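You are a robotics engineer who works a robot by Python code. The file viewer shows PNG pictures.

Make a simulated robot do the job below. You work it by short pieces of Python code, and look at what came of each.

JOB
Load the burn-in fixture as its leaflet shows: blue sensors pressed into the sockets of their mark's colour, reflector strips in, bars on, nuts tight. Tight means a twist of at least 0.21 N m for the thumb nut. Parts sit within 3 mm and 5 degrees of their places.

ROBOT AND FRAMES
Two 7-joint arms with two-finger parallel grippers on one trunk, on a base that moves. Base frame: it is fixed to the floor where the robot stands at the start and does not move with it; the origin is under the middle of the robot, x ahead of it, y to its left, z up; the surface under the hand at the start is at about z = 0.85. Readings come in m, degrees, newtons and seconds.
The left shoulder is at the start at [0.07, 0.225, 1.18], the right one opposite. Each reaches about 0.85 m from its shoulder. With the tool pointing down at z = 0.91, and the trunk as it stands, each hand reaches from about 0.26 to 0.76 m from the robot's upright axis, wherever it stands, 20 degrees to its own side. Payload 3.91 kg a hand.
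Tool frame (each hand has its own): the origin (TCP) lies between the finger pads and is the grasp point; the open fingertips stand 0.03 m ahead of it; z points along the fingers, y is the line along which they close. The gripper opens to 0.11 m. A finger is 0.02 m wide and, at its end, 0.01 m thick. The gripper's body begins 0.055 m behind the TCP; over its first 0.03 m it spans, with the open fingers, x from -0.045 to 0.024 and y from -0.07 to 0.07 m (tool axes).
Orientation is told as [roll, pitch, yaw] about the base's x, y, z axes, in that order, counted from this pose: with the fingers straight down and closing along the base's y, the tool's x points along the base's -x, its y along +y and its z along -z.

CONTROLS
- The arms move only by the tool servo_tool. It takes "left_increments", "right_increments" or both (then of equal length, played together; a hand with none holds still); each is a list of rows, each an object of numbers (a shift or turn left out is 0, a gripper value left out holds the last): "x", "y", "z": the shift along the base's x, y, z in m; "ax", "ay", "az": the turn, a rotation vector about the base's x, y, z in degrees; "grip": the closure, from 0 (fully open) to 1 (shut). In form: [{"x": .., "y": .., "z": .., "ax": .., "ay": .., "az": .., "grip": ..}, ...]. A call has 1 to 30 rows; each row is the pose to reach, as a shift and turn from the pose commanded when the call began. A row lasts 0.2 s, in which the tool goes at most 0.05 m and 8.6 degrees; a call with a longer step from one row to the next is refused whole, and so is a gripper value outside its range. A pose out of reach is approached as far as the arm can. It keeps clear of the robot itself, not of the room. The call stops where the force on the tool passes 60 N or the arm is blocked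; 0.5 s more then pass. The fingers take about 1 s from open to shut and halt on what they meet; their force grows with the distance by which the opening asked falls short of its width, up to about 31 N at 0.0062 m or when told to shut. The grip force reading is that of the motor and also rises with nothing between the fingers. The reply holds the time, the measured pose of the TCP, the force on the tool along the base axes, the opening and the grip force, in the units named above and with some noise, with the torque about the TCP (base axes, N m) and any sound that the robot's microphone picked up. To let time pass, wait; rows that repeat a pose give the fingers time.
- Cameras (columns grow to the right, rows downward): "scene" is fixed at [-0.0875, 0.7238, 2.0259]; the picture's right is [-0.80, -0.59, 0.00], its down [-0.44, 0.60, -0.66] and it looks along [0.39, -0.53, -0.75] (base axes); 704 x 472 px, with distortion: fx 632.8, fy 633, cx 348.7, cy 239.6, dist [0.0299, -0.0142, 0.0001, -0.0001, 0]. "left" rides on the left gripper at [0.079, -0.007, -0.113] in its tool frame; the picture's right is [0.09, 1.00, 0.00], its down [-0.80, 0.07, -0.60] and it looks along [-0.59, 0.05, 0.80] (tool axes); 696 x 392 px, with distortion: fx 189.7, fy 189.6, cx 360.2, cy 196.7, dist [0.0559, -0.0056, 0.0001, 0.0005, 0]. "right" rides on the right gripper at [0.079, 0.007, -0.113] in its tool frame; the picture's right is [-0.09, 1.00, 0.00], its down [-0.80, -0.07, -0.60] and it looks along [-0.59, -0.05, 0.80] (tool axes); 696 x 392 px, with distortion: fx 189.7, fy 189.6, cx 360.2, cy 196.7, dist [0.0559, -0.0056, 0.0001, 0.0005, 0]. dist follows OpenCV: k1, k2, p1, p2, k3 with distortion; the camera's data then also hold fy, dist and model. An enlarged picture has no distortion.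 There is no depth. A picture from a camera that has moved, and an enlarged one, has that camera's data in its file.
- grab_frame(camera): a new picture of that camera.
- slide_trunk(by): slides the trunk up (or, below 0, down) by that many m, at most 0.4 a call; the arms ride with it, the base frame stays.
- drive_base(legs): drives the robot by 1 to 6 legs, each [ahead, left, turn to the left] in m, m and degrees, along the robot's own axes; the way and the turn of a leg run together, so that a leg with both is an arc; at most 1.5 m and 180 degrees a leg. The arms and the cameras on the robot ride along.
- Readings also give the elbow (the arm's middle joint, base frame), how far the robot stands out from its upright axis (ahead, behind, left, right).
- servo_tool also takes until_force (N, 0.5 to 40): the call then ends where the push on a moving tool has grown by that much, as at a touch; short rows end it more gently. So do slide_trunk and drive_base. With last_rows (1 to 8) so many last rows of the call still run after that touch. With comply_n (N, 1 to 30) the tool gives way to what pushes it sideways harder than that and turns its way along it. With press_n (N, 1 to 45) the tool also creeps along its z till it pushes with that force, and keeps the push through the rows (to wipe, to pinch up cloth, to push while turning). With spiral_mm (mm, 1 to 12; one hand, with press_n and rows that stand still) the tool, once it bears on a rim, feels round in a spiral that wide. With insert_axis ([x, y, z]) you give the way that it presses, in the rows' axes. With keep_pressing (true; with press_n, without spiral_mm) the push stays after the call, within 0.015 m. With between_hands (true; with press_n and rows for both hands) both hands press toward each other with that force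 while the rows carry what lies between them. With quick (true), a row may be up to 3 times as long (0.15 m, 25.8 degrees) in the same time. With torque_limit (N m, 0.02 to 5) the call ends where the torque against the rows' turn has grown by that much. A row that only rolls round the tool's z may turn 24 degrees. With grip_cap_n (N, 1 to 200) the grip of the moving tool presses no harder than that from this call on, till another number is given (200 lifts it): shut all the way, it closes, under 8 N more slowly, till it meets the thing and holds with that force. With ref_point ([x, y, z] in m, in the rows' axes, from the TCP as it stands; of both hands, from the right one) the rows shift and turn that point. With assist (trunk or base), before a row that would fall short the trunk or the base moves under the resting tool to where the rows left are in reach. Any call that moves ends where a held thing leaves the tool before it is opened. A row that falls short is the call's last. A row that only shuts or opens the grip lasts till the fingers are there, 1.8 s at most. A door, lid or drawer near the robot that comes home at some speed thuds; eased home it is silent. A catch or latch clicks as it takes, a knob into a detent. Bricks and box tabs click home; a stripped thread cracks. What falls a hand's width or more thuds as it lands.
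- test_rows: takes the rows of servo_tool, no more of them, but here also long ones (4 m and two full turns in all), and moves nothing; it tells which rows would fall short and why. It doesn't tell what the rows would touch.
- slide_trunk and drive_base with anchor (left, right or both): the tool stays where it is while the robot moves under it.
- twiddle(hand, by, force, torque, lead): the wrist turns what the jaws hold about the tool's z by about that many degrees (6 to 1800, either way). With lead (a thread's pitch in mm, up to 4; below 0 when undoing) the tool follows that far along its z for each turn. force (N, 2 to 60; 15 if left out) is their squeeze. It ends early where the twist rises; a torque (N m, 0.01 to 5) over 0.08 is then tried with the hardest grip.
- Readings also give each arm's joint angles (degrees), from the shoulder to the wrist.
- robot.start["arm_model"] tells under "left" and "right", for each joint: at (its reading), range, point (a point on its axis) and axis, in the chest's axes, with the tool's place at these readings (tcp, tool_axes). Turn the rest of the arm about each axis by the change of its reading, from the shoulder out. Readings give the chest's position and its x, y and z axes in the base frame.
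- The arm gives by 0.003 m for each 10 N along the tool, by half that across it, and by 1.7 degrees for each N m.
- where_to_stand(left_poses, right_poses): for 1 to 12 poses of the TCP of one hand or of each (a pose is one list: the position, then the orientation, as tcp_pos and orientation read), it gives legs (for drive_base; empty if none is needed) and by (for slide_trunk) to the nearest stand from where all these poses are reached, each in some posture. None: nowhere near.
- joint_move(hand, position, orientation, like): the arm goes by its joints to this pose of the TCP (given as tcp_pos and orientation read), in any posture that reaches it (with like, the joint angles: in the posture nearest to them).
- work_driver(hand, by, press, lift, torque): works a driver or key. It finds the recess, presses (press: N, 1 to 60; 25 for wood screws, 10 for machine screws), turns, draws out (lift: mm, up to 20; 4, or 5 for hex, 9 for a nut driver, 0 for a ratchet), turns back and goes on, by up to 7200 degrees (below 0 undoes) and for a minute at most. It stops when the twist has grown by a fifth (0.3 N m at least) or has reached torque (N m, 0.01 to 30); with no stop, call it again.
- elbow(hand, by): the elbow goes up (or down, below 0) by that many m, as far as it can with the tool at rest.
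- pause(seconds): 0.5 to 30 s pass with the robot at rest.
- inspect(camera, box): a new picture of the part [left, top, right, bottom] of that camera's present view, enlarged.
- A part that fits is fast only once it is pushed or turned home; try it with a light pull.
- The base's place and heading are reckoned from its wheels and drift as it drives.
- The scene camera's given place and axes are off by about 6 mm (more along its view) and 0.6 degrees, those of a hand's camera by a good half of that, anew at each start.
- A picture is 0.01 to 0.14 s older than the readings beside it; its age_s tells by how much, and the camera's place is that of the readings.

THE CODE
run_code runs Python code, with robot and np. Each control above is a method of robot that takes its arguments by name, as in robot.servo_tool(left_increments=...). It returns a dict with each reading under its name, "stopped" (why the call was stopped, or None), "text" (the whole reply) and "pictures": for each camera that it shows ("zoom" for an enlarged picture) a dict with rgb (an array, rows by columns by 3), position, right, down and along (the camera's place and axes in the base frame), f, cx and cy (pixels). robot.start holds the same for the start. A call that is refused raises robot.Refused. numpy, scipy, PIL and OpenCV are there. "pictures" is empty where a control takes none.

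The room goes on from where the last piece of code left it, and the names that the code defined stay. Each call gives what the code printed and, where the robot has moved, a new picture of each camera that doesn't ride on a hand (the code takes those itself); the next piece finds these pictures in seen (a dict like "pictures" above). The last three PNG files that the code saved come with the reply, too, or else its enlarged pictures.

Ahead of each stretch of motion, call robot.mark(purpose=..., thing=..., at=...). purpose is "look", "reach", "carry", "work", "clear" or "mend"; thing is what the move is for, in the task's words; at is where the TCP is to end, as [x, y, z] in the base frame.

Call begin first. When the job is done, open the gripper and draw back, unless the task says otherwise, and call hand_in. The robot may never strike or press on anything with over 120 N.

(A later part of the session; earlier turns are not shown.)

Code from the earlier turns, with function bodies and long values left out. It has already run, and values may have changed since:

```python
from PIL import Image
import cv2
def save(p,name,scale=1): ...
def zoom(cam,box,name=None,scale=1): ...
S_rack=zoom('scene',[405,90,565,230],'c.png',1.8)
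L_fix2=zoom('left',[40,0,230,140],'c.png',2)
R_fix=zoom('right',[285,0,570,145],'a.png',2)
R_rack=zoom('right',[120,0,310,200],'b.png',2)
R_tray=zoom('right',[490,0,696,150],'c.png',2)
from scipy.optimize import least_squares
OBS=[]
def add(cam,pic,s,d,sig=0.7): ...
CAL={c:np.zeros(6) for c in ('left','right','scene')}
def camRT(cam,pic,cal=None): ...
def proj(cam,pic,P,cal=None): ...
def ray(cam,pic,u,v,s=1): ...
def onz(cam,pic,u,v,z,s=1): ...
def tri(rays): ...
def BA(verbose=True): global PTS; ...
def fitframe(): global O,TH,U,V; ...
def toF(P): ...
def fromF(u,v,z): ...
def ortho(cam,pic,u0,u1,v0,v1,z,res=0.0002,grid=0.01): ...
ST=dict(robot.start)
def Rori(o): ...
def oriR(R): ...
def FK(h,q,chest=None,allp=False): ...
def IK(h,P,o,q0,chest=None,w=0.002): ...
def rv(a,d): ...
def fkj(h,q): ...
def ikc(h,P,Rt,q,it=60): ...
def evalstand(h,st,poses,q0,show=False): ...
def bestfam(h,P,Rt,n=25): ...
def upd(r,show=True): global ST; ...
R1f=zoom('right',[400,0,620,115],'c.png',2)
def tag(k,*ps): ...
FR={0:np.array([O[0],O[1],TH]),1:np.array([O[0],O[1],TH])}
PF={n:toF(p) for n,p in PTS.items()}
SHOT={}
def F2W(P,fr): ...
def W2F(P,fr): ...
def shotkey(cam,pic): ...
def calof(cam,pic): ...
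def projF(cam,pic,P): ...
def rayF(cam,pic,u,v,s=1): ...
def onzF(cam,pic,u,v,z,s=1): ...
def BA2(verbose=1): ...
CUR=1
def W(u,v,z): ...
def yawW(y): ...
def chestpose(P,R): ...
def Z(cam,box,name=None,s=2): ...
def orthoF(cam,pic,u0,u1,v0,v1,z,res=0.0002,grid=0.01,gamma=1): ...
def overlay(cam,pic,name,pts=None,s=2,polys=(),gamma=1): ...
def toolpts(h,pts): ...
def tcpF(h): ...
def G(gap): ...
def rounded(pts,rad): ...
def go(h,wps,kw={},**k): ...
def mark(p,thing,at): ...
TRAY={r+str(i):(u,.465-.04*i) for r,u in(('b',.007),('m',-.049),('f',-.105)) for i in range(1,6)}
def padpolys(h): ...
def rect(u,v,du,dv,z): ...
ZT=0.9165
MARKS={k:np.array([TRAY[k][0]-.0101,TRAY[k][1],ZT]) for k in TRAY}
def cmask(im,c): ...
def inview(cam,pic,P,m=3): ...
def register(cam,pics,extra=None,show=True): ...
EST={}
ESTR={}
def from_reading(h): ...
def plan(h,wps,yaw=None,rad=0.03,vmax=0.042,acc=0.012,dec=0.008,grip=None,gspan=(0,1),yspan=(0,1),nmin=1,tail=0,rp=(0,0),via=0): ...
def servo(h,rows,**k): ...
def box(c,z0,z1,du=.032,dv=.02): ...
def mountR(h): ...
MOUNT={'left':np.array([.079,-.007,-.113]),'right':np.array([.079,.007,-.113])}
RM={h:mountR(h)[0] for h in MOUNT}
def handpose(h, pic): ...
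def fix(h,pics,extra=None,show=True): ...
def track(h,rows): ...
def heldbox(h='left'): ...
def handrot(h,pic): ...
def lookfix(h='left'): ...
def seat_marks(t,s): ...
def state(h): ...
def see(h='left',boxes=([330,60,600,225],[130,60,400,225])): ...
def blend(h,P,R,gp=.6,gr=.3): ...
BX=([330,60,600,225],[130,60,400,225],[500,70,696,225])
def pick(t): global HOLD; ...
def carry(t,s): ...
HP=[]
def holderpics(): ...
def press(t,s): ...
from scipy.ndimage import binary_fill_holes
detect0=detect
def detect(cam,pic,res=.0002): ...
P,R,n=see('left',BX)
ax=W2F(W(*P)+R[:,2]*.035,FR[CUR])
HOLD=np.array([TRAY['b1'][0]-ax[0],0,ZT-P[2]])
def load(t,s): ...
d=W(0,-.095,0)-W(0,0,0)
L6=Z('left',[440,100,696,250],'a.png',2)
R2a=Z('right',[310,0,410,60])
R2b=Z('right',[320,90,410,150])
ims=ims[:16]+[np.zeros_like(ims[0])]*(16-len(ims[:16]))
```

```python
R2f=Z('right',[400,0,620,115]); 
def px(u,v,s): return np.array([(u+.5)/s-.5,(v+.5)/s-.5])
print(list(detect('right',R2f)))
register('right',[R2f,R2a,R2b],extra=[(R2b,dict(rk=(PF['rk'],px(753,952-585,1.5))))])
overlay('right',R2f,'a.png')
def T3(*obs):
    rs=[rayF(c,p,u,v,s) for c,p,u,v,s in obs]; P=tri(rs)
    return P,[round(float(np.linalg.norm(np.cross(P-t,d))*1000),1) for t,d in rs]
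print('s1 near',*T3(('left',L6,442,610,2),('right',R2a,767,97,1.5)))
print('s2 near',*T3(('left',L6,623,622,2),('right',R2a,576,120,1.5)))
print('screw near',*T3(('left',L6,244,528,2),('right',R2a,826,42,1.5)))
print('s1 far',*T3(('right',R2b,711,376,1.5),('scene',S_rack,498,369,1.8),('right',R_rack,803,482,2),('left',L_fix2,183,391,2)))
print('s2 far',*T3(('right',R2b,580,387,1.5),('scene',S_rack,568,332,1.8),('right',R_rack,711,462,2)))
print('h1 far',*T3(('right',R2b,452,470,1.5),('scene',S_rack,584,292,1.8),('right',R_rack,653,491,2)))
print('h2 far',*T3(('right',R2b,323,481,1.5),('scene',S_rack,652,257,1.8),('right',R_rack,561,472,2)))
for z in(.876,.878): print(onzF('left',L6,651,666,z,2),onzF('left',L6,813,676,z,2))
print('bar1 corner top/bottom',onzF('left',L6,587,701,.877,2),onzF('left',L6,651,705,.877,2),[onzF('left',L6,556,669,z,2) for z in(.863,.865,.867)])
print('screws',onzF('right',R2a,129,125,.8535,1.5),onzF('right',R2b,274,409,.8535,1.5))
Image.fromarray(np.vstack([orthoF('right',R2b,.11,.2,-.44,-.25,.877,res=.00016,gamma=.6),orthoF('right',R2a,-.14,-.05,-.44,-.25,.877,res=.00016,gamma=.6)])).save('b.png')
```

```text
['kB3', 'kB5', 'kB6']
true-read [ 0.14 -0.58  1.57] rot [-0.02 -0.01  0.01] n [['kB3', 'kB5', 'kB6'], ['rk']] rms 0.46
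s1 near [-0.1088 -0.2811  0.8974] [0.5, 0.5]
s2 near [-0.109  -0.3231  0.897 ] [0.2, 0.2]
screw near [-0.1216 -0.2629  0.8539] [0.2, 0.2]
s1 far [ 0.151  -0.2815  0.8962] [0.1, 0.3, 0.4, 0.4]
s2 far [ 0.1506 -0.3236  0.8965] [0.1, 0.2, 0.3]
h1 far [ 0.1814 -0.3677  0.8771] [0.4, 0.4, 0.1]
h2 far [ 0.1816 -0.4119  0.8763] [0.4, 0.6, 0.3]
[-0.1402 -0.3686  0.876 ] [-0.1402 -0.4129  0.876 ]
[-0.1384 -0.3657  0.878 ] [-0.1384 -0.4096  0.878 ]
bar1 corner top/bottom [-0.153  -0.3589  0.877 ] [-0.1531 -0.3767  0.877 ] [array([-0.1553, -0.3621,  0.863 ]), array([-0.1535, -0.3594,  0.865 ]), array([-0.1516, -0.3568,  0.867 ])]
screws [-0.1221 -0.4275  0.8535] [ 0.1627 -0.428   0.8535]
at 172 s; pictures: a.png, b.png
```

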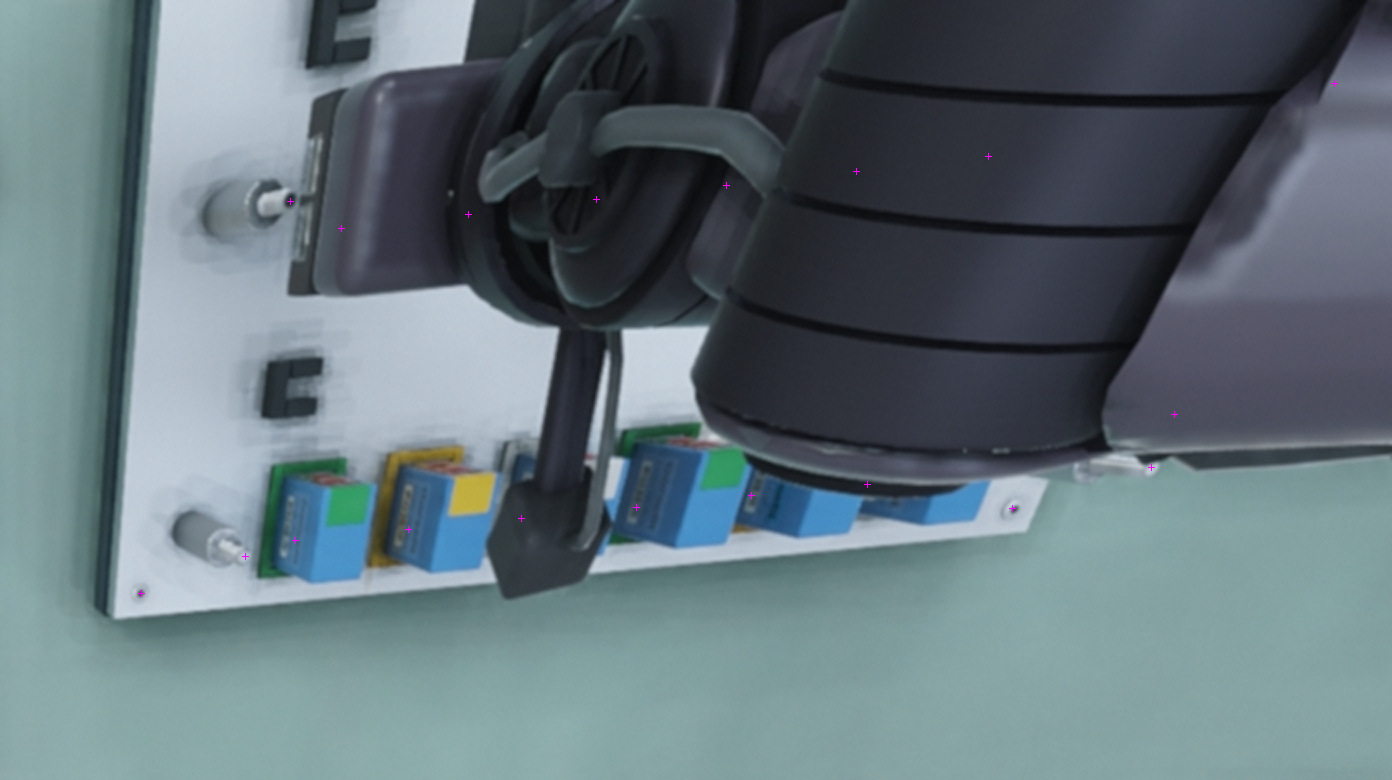

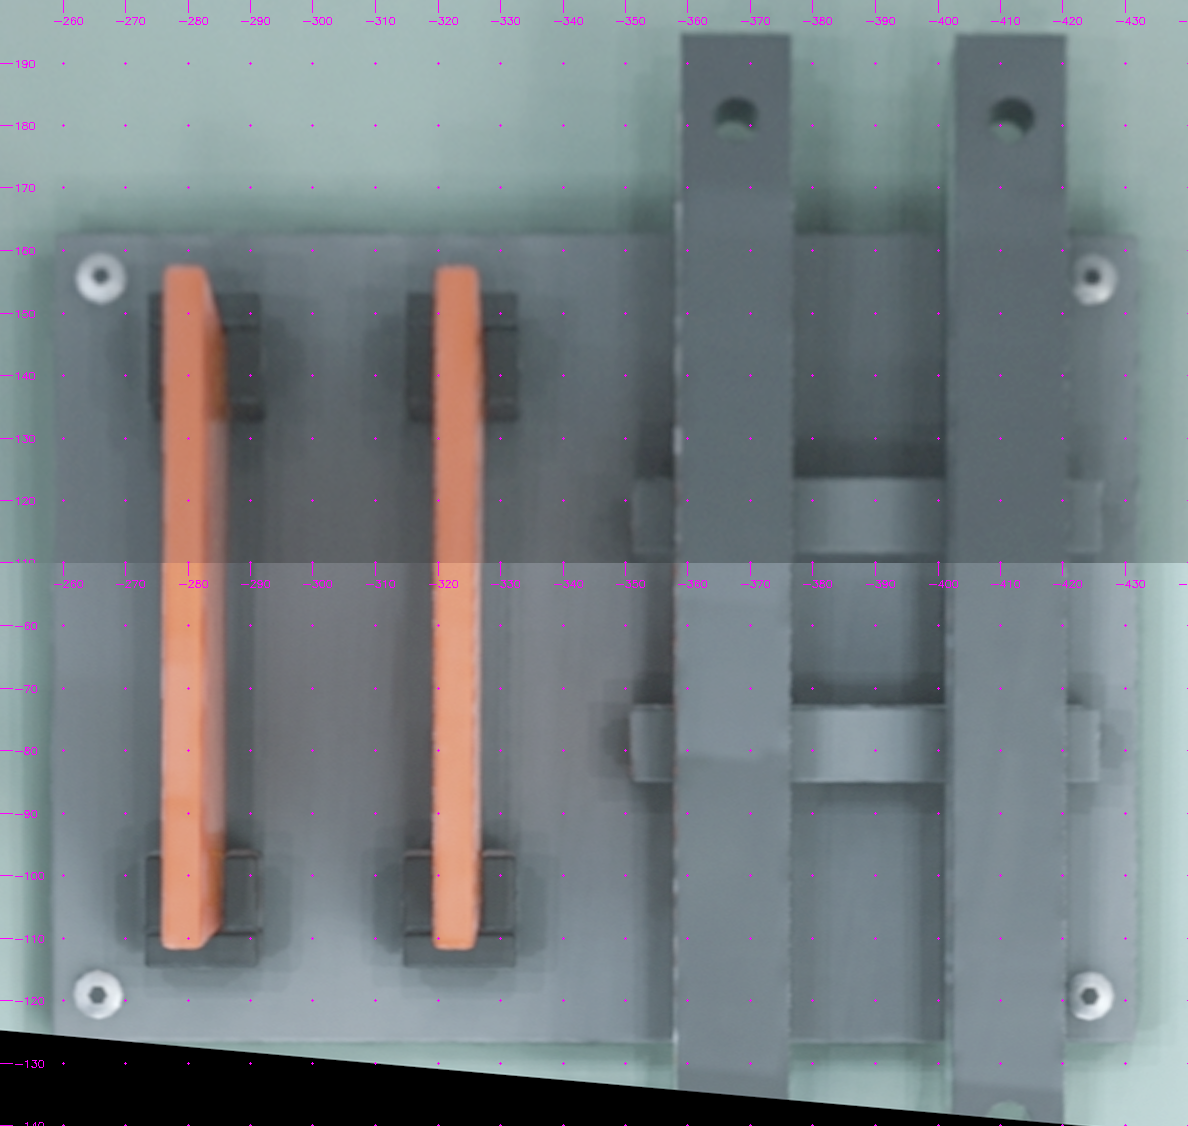

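```python
from_reading('right'); print(EST['right'])
for yw in(0,179.9,-179.9):
    d=W(.021,-.2813,.9045)-W(*EST['right'])
    print(yw,robot.test_rows(right_increments=[dict(x=d[0]/2,y=d[1]/2,z=d[2]/2,az=yw/2),dict(x=d[0],y=d[1],z=d[2],az=yw)])['text'])
qa=np.array(ST['right_joint angles']);CA=np.array(ST['chest axes']).T
for yw,q0 in((180,[88,52,-114,105,-65,-8,-38]),(0,[88,52,-114,105,-65,-8,142]),(0,[-2,3,-5,95,46,-94,-40]),(0,[-1,-3,17,95,-46,-94,28])):
    q,e,mg,ps=ikc('right',*chestpose(W(.021,-.2813,1.05),Rori([0,0,yawW(yw)])),q0); print(yw,np.round(q),mg)
    for t in np.linspace(0,1,7):
        P,R,J,ps=fkj('right',np.radians(qa+(q-qa)*t)); print('   ',W2F(np.array(ST['chest position'])+CA@P,FR[1]),np.round(R[:,2],2),'elbow',W2F(np.array(ST['chest position'])+CA@ps[3],FR[1]))
```

```text
[ 0.0312 -0.3467  1.3957]
0 right hand would fall short: row 2 (row 2: joint 1, 2 at its end (1 is at the shoulder); short by 0.089 m and 0.0 degrees; another posture of the arm reaches the last pose; with assist the robot looks for a place from which the rows are in reach)
179.9 right hand would fall short: row 2 (row 2: joint 1, 2 at its end (1 is at the shoulder); short by 0.089 m and 32.0 degrees; another posture of the arm reaches the last pose; with assist the robot looks for a place from which the rows are in reach)
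-179.9 right hand would fall short: row 1, 2 (row 1: joint 5, 7 at its end (1 is at the shoulder); short by 0.159 m and 57.0 degrees; another posture of the arm reaches the last pose; with assist the robot looks for a place from which the rows are in reach)
180 [ 102.   51. -122.  114.  -67.   -2.  -30.] 17.48558954138204
    [ 0.0273 -0.3455  1.3967] [ 0.01 -0.   -1.  ] elbow [-0.2602 -0.4433  1.6447]
    [ 0.0049 -0.4677  1.3637] [ 0.14  0.11 -0.98] elbow [-0.3287 -0.51    1.5915]
    [-0.0117 -0.5033  1.2724] [ 0.18  0.26 -0.95] elbow [-0.3542 -0.5563  1.5093]
    [-0.0014 -0.4519  1.1756] [ 0.14  0.4  -0.91] elbow [-0.3285 -0.5778  1.4291]
    [ 0.0136 -0.3571  1.1094] [ 0.03  0.43 -0.9 ] elbow [-0.2629 -0.5737  1.3806]
    [ 0.0152 -0.2831  1.0703] [-0.05  0.3  -0.95] elbow [-0.1834 -0.547   1.3809]
    [ 0.0209 -0.2813  1.05  ] [ 0. -0. -1.] elbow [-0.1191 -0.5025  1.4293]
0 [ 100.   52. -120.  114.  -68.   -3.  150.] 16.343559682796062
    [ 0.0273 -0.3455  1.3967] [ 0.01 -0.   -1.  ] elbow [-0.2602 -0.4433  1.6447]
    [ 0.0051 -0.4674  1.364 ] [ 0.14  0.11 -0.98] elbow [-0.3279 -0.5096  1.592 ]
    [-0.0121 -0.5044  1.2736] [ 0.18  0.26 -0.95] elbow [-0.3537 -0.5559  1.5106]
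    [-0.0027 -0.4555  1.1768] [ 0.14  0.39 -0.91] elbow [-0.3291 -0.5776  1.4306]
    [ 0.0125 -0.3626  1.1097] [ 0.03  0.42 -0.91] elbow [-0.2649 -0.5741  1.3809]
    [ 0.0151 -0.2876  1.0703] [-0.05  0.29 -0.95] elbow [-0.1858 -0.5481  1.3788]
    [ 0.0209 -0.2813  1.05  ] [ 0. -0. -1.] elbow [-0.1203 -0.5041  1.4242]
0 [  -2.    8.   -6.  118.   16. -115.   -8.] 0.0
    [ 0.0273 -0.3455  1.3967] [ 0.01 -0.   -1.  ] elbow [-0.2602 -0.4433  1.6447]
    [ 0.1103 -0.4078  1.3502] [ 0.41  0.11 -0.9 ] elbow [-0.2763 -0.529   1.5612]
    [ 0.177  -0.4482  1.3143] [ 0.76  0.11 -0.63] elbow [-0.2922 -0.574   1.4504]
    [ 0.2031 -0.4869  1.2726] [ 0.91 -0.12 -0.4 ] elbow [-0.3044 -0.571   1.3304]
    [ 0.1782 -0.5015  1.1952] [ 0.79 -0.42 -0.45] elbow [-0.311  -0.5204  1.221 ]
    [ 0.1119 -0.4387  1.096 ] [ 0.46 -0.44 -0.77] elbow [-0.3116 -0.4304  1.1402]
    [ 0.0264 -0.2821  1.0502] [ 0.03 -0.01 -1.  ] elbow [-0.3076 -0.3158  1.1015]
0 [  -2.    1.   -0.  119.    2. -115.   -1.] 0.0
    [ 0.0273 -0.3455  1.3967] [ 0.01 -0.   -1.  ] elbow [-0.2602 -0.4433  1.6447]
    [ 0.1045 -0.4103  1.3489] [ 0.4   0.11 -0.91] elbow [-0.2768 -0.532   1.5565]
    [ 0.1666 -0.4525  1.3063] [ 0.74  0.11 -0.67] elbow [-0.2935 -0.5758  1.4395]
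    [ 0.1917 -0.4874  1.2568] [ 0.88 -0.1  -0.46] elbow [-0.3067 -0.5668  1.3144]
    [ 0.1694 -0.4944  1.1784] [ 0.77 -0.38 -0.51] elbow [-0.314  -0.5067  1.2037]
    [ 0.1072 -0.4292  1.0873] [ 0.45 -0.39 -0.8 ] elbow [-0.315  -0.406   1.1273]
    [ 0.0248 -0.2814  1.0501] [ 0.02 -0.   -1.  ] elbow [-0.311  -0.2826  1.0992]
at 172 s; pictures: scene
```

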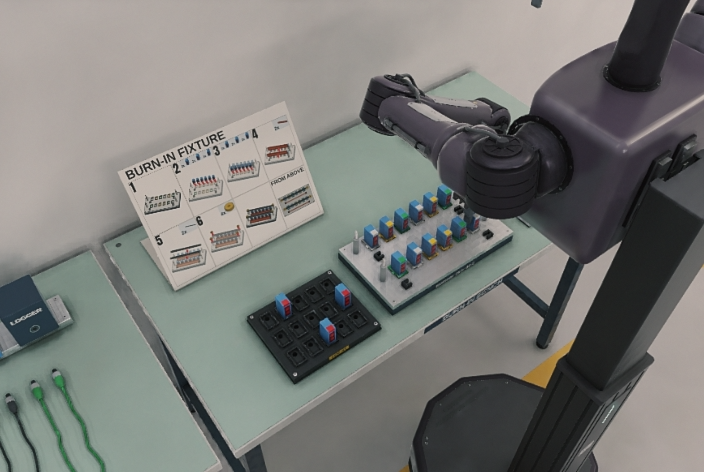

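```python
e=EST['left'].copy()
mark('clear','seated blue sensor',(-.07,.30,1.03))
servo('left',[dict(grip=G(.029))])
go('left',[(e[0],e[1],1.03),(-.07,.30,1.03)],yaw=180,rad=.04)
mark('reach','reflector strip',(.021,-.2813,.9045))
tgt=W(.021,-.2813,1.03)
q,e_,mg,ps=ikc('right',*chestpose(tgt,Rori([0,0,yawW(180)])),[88,52,-114,105,-65,-8,-38])
r=upd(robot.joint_move(hand='right',position=[float(x) for x in tgt],orientation=[0,0,float(yawW(180))],like=[float(x) for x in q]),False); print(state('right'),ST['right_joint angles'])
EST['right']=np.array([.021,-.2813,1.03]); ESTR['right']=Rori([0,0,yawW(180)])
R3=Z('right',[0,0,696,260],'a.png',2)
Lp=Z('left',[420,40,696,230],'b.png',2)
```

```text
t 173.3 left tcp [ -56.  -113.7  941.6] rp [0.1 0. ] yaw 179.9 F [-0.2 -0.4  0. ] M [-0.01  0.02  0.  ] gap 0.0288 gf 0.0 | 
t 177.6 left tcp [ -69.7  301.3 1031.8] rp [0.2 0. ] yaw 179.9 F [0.5 0.5 0.4] M [-0.01  0.02 -0.02] gap 0.0288 gf 0.0 | 
t 182.9 right tcp [  20.9 -280.7 1030.6] rp [-0.3  0.1] yaw 180.1 F [ 0.5 -0.6  0.3] M [-0.02 -0.03  0.01] gap 0.1102 gf 0.0 |  [96.9, 51.9, -120.0, 112.5, -65.2, -5.2, -31.7]
at 183 s; pictures: scene, a.png, b.png
```

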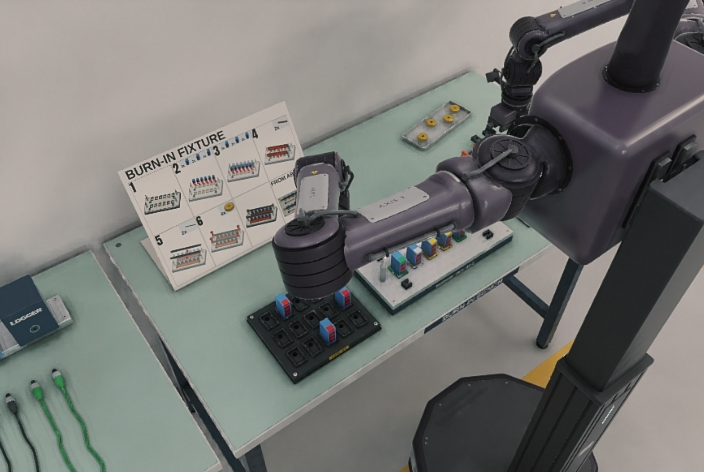

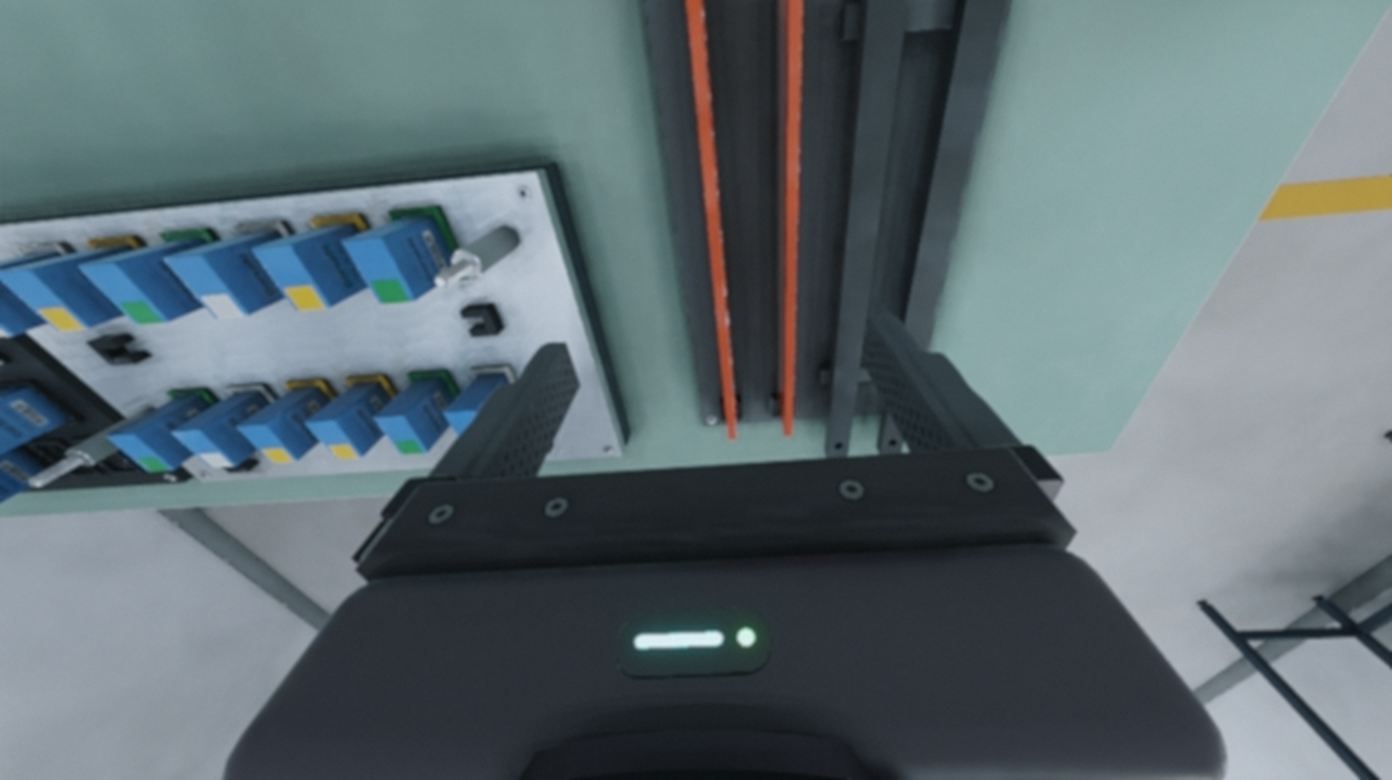

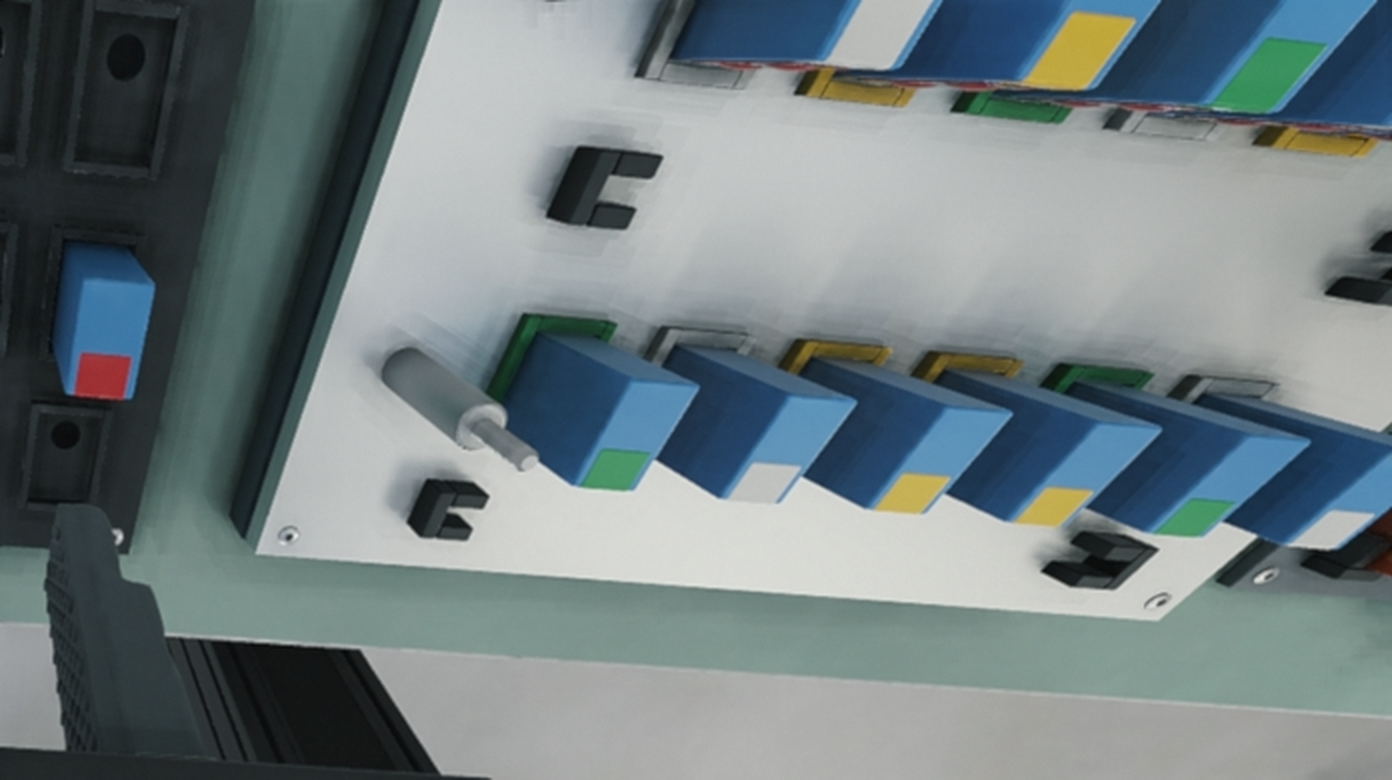

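```python
R3f=Z('right',[90,70,330,240]); R3g=Z('right',[0,90,200,250]); R3r=Z('right',[320,160,470,240]); R3h=Z('right',[255,145,475,245])
print(list(detect('right',R3f)),list(detect('right',R3g)))
PF.update(rkN=np.array([-.1216,-.2631,.8537]),s1N=np.array([-.109,-.2811,.8968]),s2N=np.array([-.109,-.3231,.8968]),h1N=np.array([-.1388,-.3672,.877]),h2N=np.array([-.1388,-.4112,.877]))
def padfaces(h):
    g=ST[h+'_finger_gap']/2
    return [toolpts2(h,[[-.01,s*g,.03],[.01,s*g,.03],[.01,s*g,-.03],[-.01,s*g,-.03]]) for s in (1,-1)]
def toolpts2(h,pts):
    p=LASTPIC[h]; return W2F(W(*handpose(h,p))+np.array(pts)@handrot(h,p).T,FR[CUR])
LASTPIC={'right':R3h}
overlay('right',R3f,'a.png',gamma=.8); overlay('right',R3r,'b.png',gamma=.6); overlay('right',R3h,'c.png',polys=padfaces('right'),gamma=.6)
```

```text
['kB3', 'kB5', 'kB6', 'kF1', 'kF5'] ['kB2', 'kB3', 'kB5', 'kB6', 'kF1', 'kF5']
at 183 s; pictures: a.png, b.png, c.png
```

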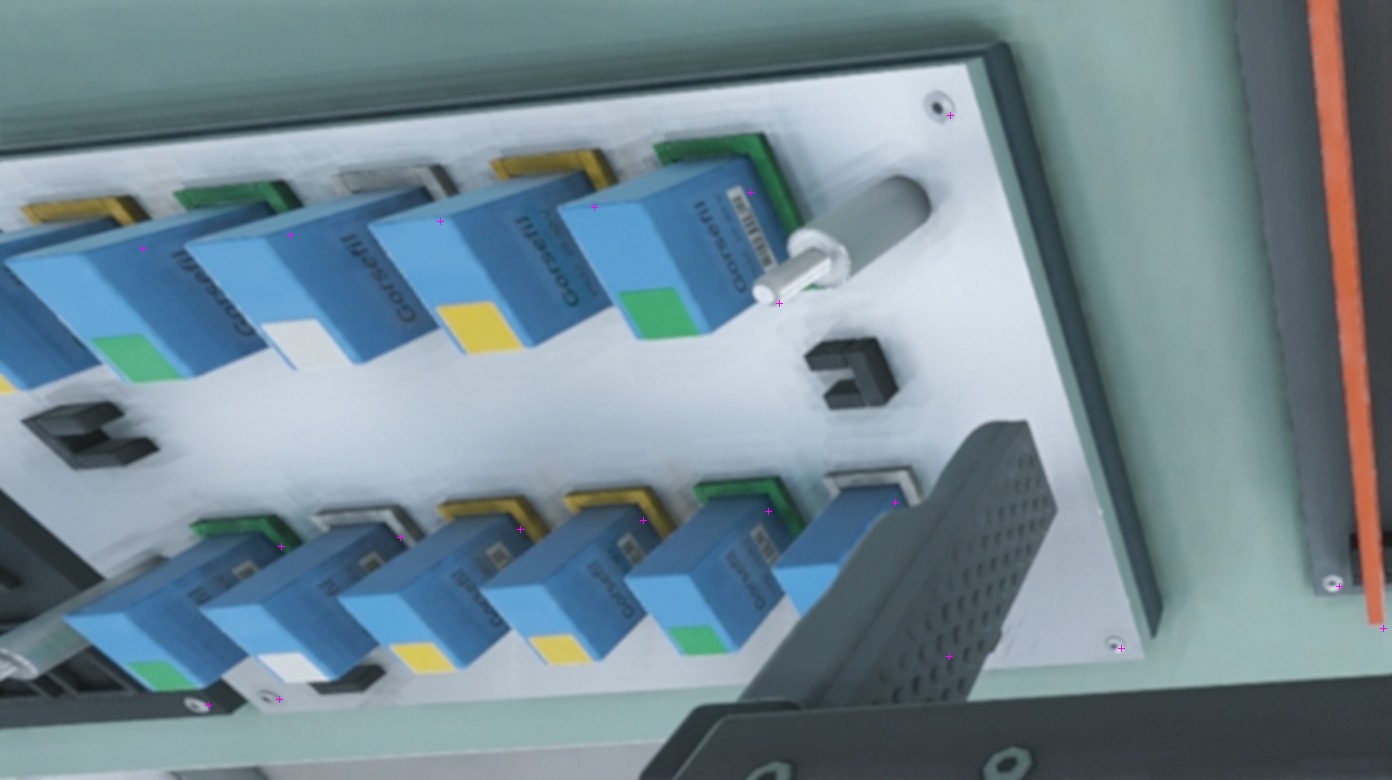

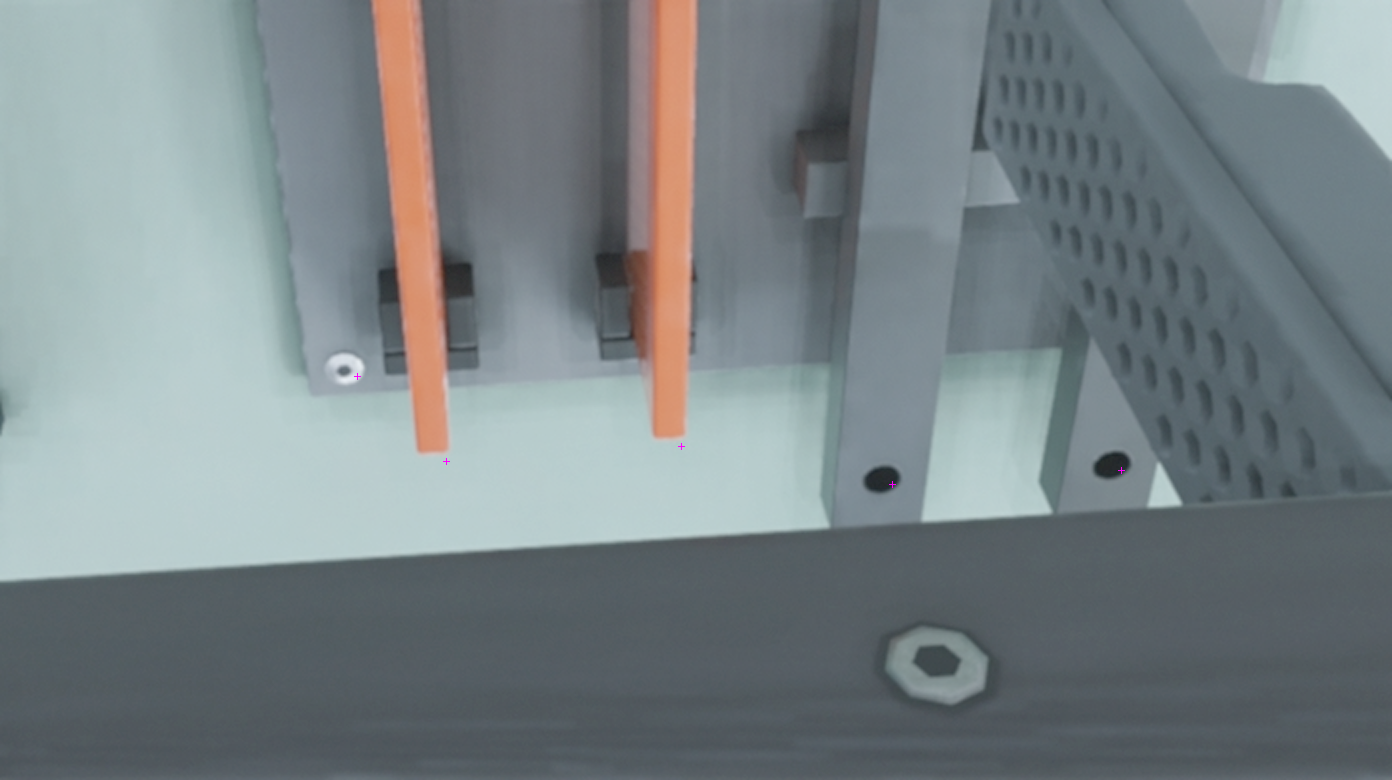

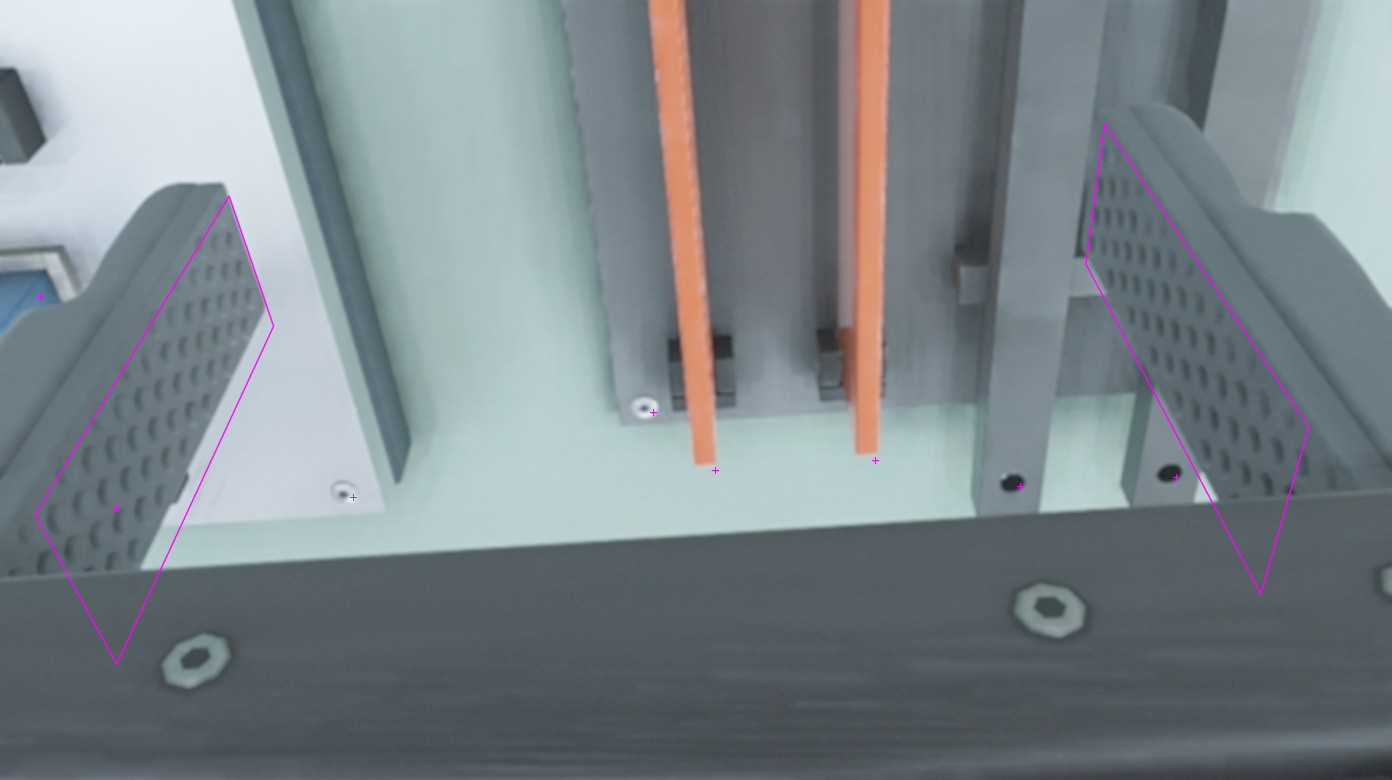

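```python
RD=[]
for p in (R_fix,R_rack,R_tray,R1f):
    ob=[o for o in OBS if o[1] is p and o[2] in PF]; RD.append((p,np.array([PF[o[2]] for o in ob]),np.array([o[3:5] for o in ob])))
def pack(p,d,s=2): return (p,np.array([PF[k] for k in d]),np.array([px(*v,s) for v in d.values()]))
RD+=[pack(R3f,dict(sBR=(937,107),tBR=(763,294),sFR=(1114,644),sFL=(267,697),yFR=(197,705))),pack(R3r,dict(rkN=(344,370),h1N=(882,479),h2N=(1112,465)))]
for p in(R3f,R3g):
    d=detect('right',p); RD.append((p,np.array([v[0] for v in d.values()]),np.array([v[1] for v in d.values()])))
keys=sorted({shotkey('right',p) for p,_,_ in RD})
Rn,tn=camRT('right',R3h,np.zeros(6)); Rt=Rn@RM['right'].T; Tn=tn-Rt@MOUNT['right']
padP=Tn+np.array([[.01,-.055,.03],[-.01,-.055,.03],[.01,.055,.03],[-.01,.055,.03]])@Rt.T
padU=np.array([px(*v,2) for v in((226,182),(267,310),(1100,109),(1083,252))])
def f(x):
    c=x[:6];sh=x[6:].reshape(-1,6)
    r=[((proj('right',p,F2W(P,FR[p['stand']]),c+sh[keys.index(shotkey('right',p))])-uv)/.6).ravel() for p,P,uv in RD]
    return np.concatenate(r+[((proj('right',R3h,padP,c)-padU)/1.2).ravel(),c/np.array([np.radians(.4)]*3+[.004]*3),(sh/np.array([np.radians(.06)]*3+[.0008]*3)).ravel()])
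s=least_squares(f,np.r_[CAL['right'],np.zeros(6*len(keys))],x_scale=1e-3,loss='soft_l1')
print(np.degrees(CAL['right'][:3]),CAL['right'][3:]); CAL['right']=s.x[:6]; print(np.degrees(s.x[:3]),s.x[3:6])
for i,k in enumerate(keys): SHOT[k]=s.x[6+6*i:12+6*i]; print(np.degrees(SHOT[k][:3]),SHOT[k][3:])
print(np.sqrt(np.mean(s.fun**2)),proj('right',R3h,padP)-padU)
print(handpose('right',R3h),oriR(handrot('right',R3h))-[0,0,yawW(0)])
overlay('right',R3h,'c.png',polys=padfaces('right'),gamma=.6)
R3s=Z('right',[300,0,480,110])
Image.fromarray(np.vstack([orthoF('right',R3s,.02,.12,-.34,-.26,.8968,res=.00016,gamma=.7),orthoF('right',R3h,-.125,-.02,-.34,-.26,.8968,res=.00016,gamma=.7)])).save('b.png')
```

```text
[-0.5627 -0.0848 -0.0784] [ 0.0004 -0.0009  0.0028]
[-0.5297 -0.0879 -0.086 ] [0.001  0.0008 0.0034]
[-0.0176 -0.0203  0.0238] [-0.0004 -0.0002  0.    ]
[ 0.0305  0.0017 -0.0546] [-0.0004 -0.0018 -0.0005]
[0.0006 0.015  0.0338] [ 0.0019 -0.0003  0.0015]
0.6646108571367552 [[-1.1212  0.0714]
 [ 0.8477  1.8195]
 [ 0.5101  0.1167]
 [-0.3364 -0.489 ]]
[ 0.0207 -0.2823  1.0301] [ -0.3323   0.0337 180.2513]
at 183 s; pictures: c.png, b.png
```

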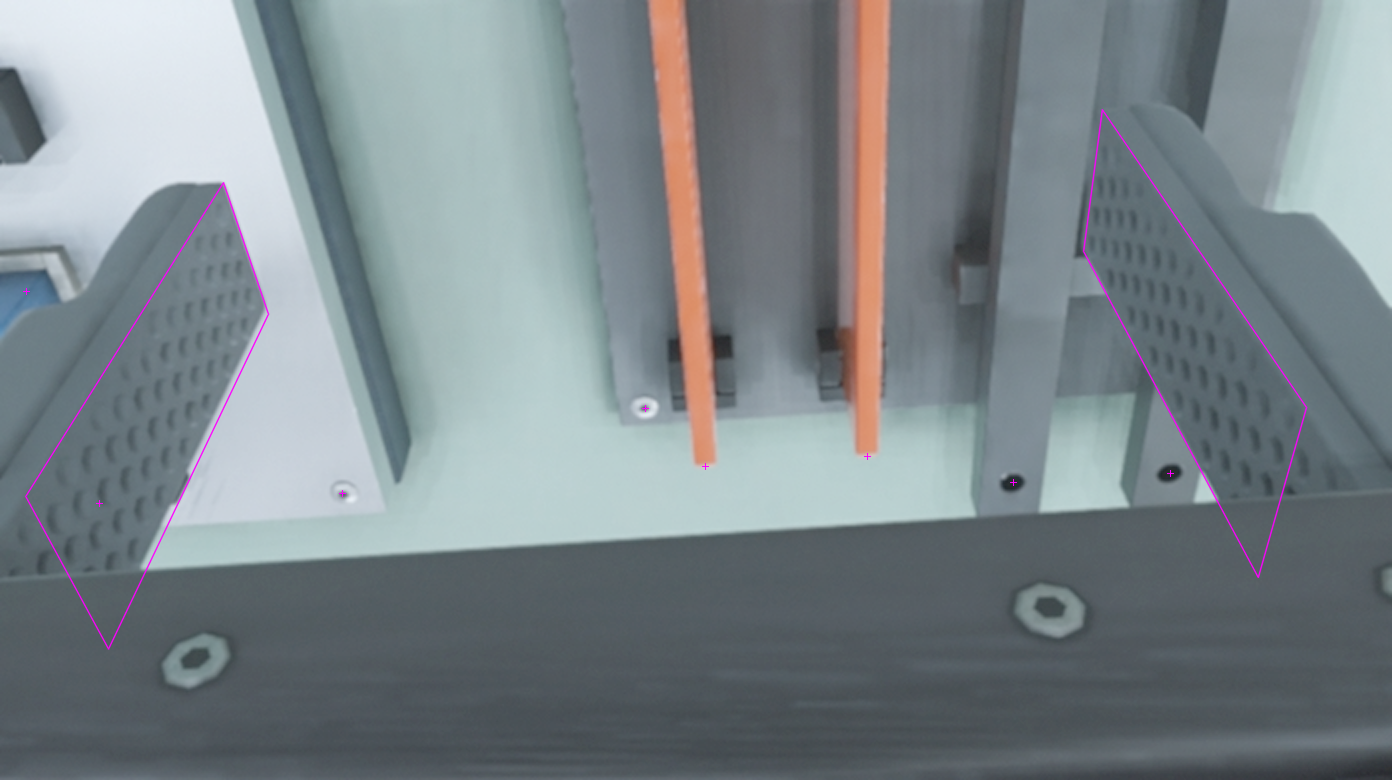

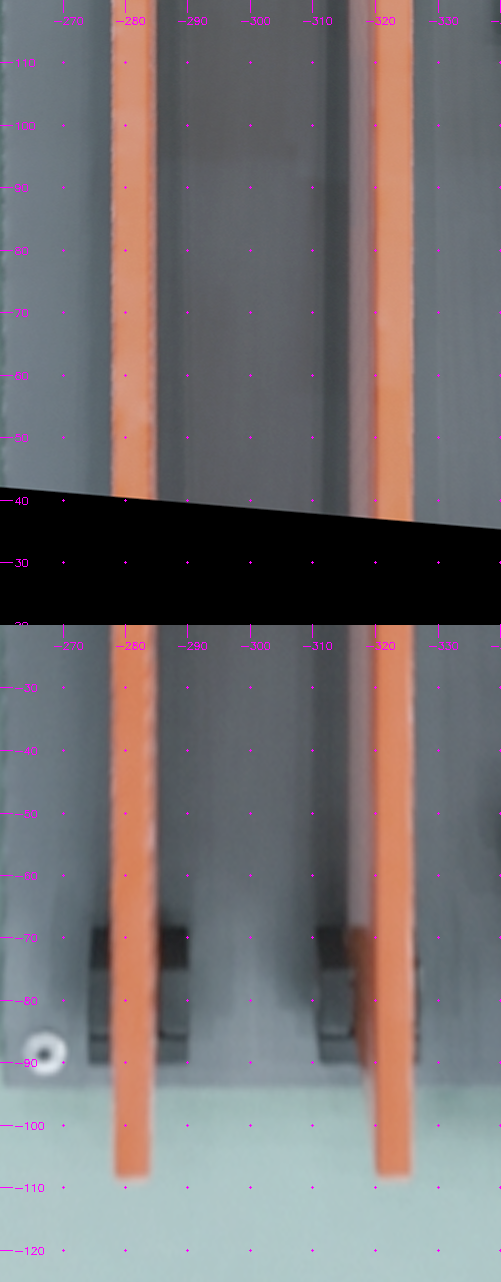

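```python
h='right'
EST[h]=handpose(h,R3h); blend(h,EST[h],handrot(h,R3h),gr=.7)
rows=plan(h,[(.021,-.2811,.9045)],yaw=180,grip=G(.022),vmax=.018,dec=.004)
print(len(rows))
servo(h,rows+[dict(rows[-1],grip=1.0)])
R4=Z('right',[0,60,300,240]); R4b=Z('right',[280,0,560,240]); LASTPIC[h]=R4b
overlay(h,R4,'a.png',gamma=.7); overlay(h,R4b,'b.png',polys=[rect(.021,v,.26,.006,.8968) for v in(-.2811,-.3231)]+[rect(.021,v,.348,.018,.877) for v in(-.3673,-.4113)],gamma=.7)
print(handpose(h,R4b),oriR(handrot(h,R4b))-[0,0,yawW(0)])
```

```text
10
t 186.1 right tcp [  21.7 -280.4  903.9] rp [ 0.4 -0.2] yaw 179.7 F [-0.3 -0.1  1.1] M [-0.04 -0.03  0.07] gap 0.0052 gf 31.2 | 
[ 0.02   -0.2794  0.9063] [  0.28    -0.0313 179.767 ]
at 186 s; pictures: scene, a.png, b.png
```

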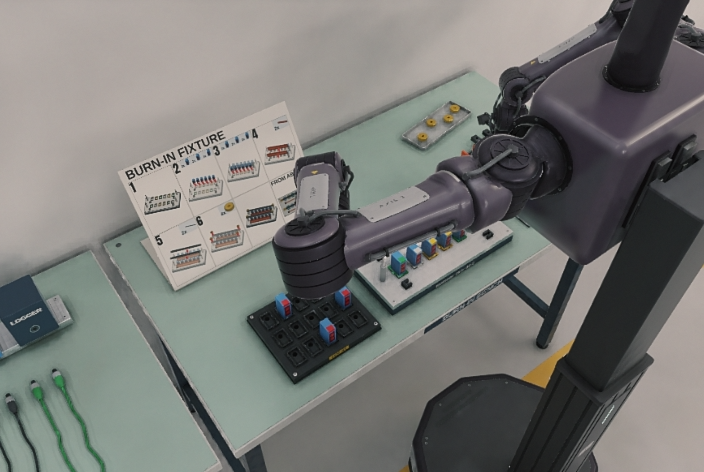

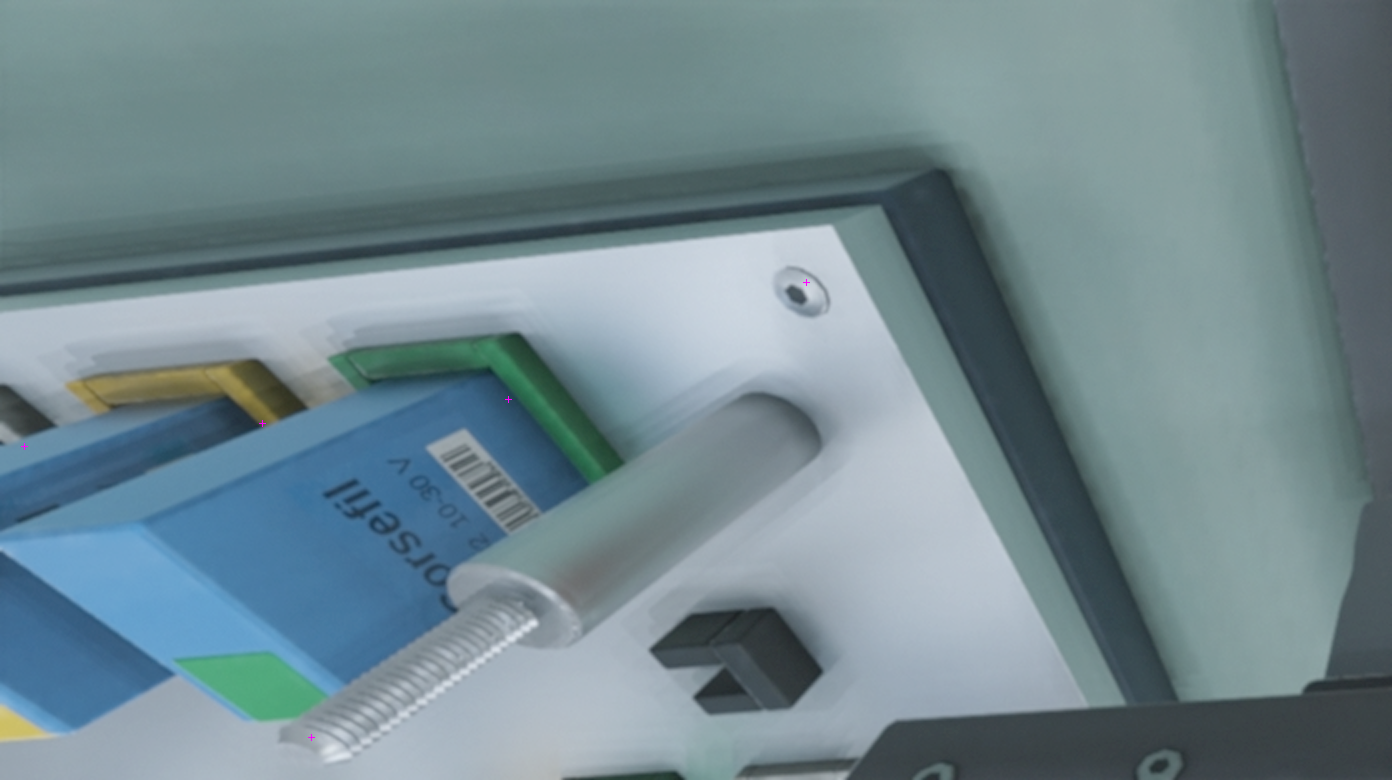

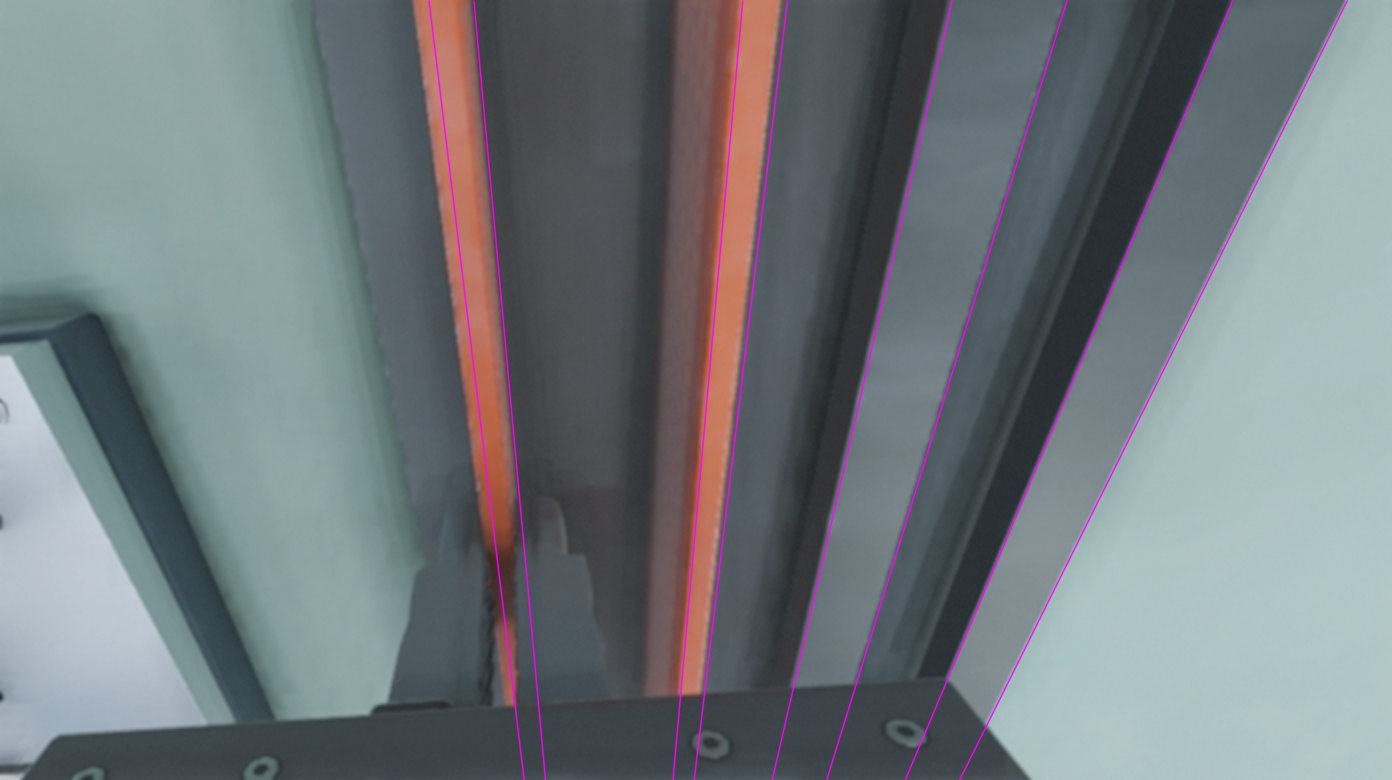

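```python
PF['kB6']=MARKS['B6']
def man(p,d,s=2): return (p,{k:(PF[k],px(*v,s)) for k,v in d.items()})
register(h,[R4,R4b],extra=[man(R4,dict(sBR=(796,294),kB6=(254,688)))])
Pg,Rg=handpose(h,R4b),handrot(h,R4b); print(Pg,oriR(Rg)-[0,0,yawW(0)])
def frameR(): return rv([0,0,1],FR[CUR][2])
def grabrel(P,R,C): return R.T@(W(*C)-W(*P)), R.T@frameR()      # thing's origin and axes in the tool frame
REL=grabrel(Pg,Rg,(.021,-.2811,.8968)); print(REL)
def thingpts(P,R,pts): return W2F(W(*P)+(REL[0]+np.array(pts)@REL[1].T)@R.T,FR[CUR])
overlay(h,R4b,'b.png',polys=[rect(.021,v,.26,.006,.8968) for v in(-.2811,-.3231)]+[rect(.021,v,.348,.018,.877) for v in(-.3673,-.4113)],gamma=.7)
blend(h,Pg,Rg,.5,.3); e=EST[h].copy()
mark('carry','reflector strip, to the back holders',(-.003,0,.934))
rows=plan(h,[(e[0],e[1],1.035),(-.003,-.02,1.035),(-.003,0,1.0),(-.003,0,.953)],yaw=90,rad=[.05,.02,.02],yspan=(.17,.8),vmax=.035,dec=.005); print(len(rows))
# lowest point of the strip over the fixture's things, row by row
for r_ in rows:
    P=W2F(W(*e)+[r_[k] for k in 'xyz'],FR[CUR]); print(np.round(P*1000),round(r_['az']))
print(robot.test_rows(right_increments=rows)['text'])
```

```text
true-read [ 1.36 -1.21 -2.07] rot [ 0.05 -0.17  0.25] n [['kB6'], ['sBR', 'kB6']] rms 2.0
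[ 0.0212 -0.2807  0.9042] [  0.186    0.1131 180.0178]
(array([-0.0002,  0.0004,  0.0074]), array([[ 1.    ,  0.0003,  0.002 ],
       [ 0.0003, -1.    ,  0.0032],
       [ 0.002 , -0.0033, -1.    ]]))
21
[  21. -281.  913.] 0
[  21. -281.  933.] 0
[  21. -281.  965.] 0
[  21. -280.  999.] -3
[  20. -265. 1026.] -11
[  17. -242. 1034.] -19
[  15. -219. 1035.] -27
[  13. -199. 1035.] -34
[  12. -178. 1035.] -42
[  10. -158. 1035.] -50
[   8. -138. 1035.] -58
[   6. -117. 1035.] -66
[   4.  -94. 1035.] -74
[   1.  -67. 1035.] -82
[  -2.  -36. 1035.] -89
[  -3.  -12. 1021.] -90
[ -3.  -2. 999.] -90
[ -3.  -0. 981.] -90
[ -3.  -0. 967.] -90
[ -3.  -0. 957.] -90
[ -3.  -0. 953.] -90
every row is in reach
at 186 s; pictures: scene, b.png
```

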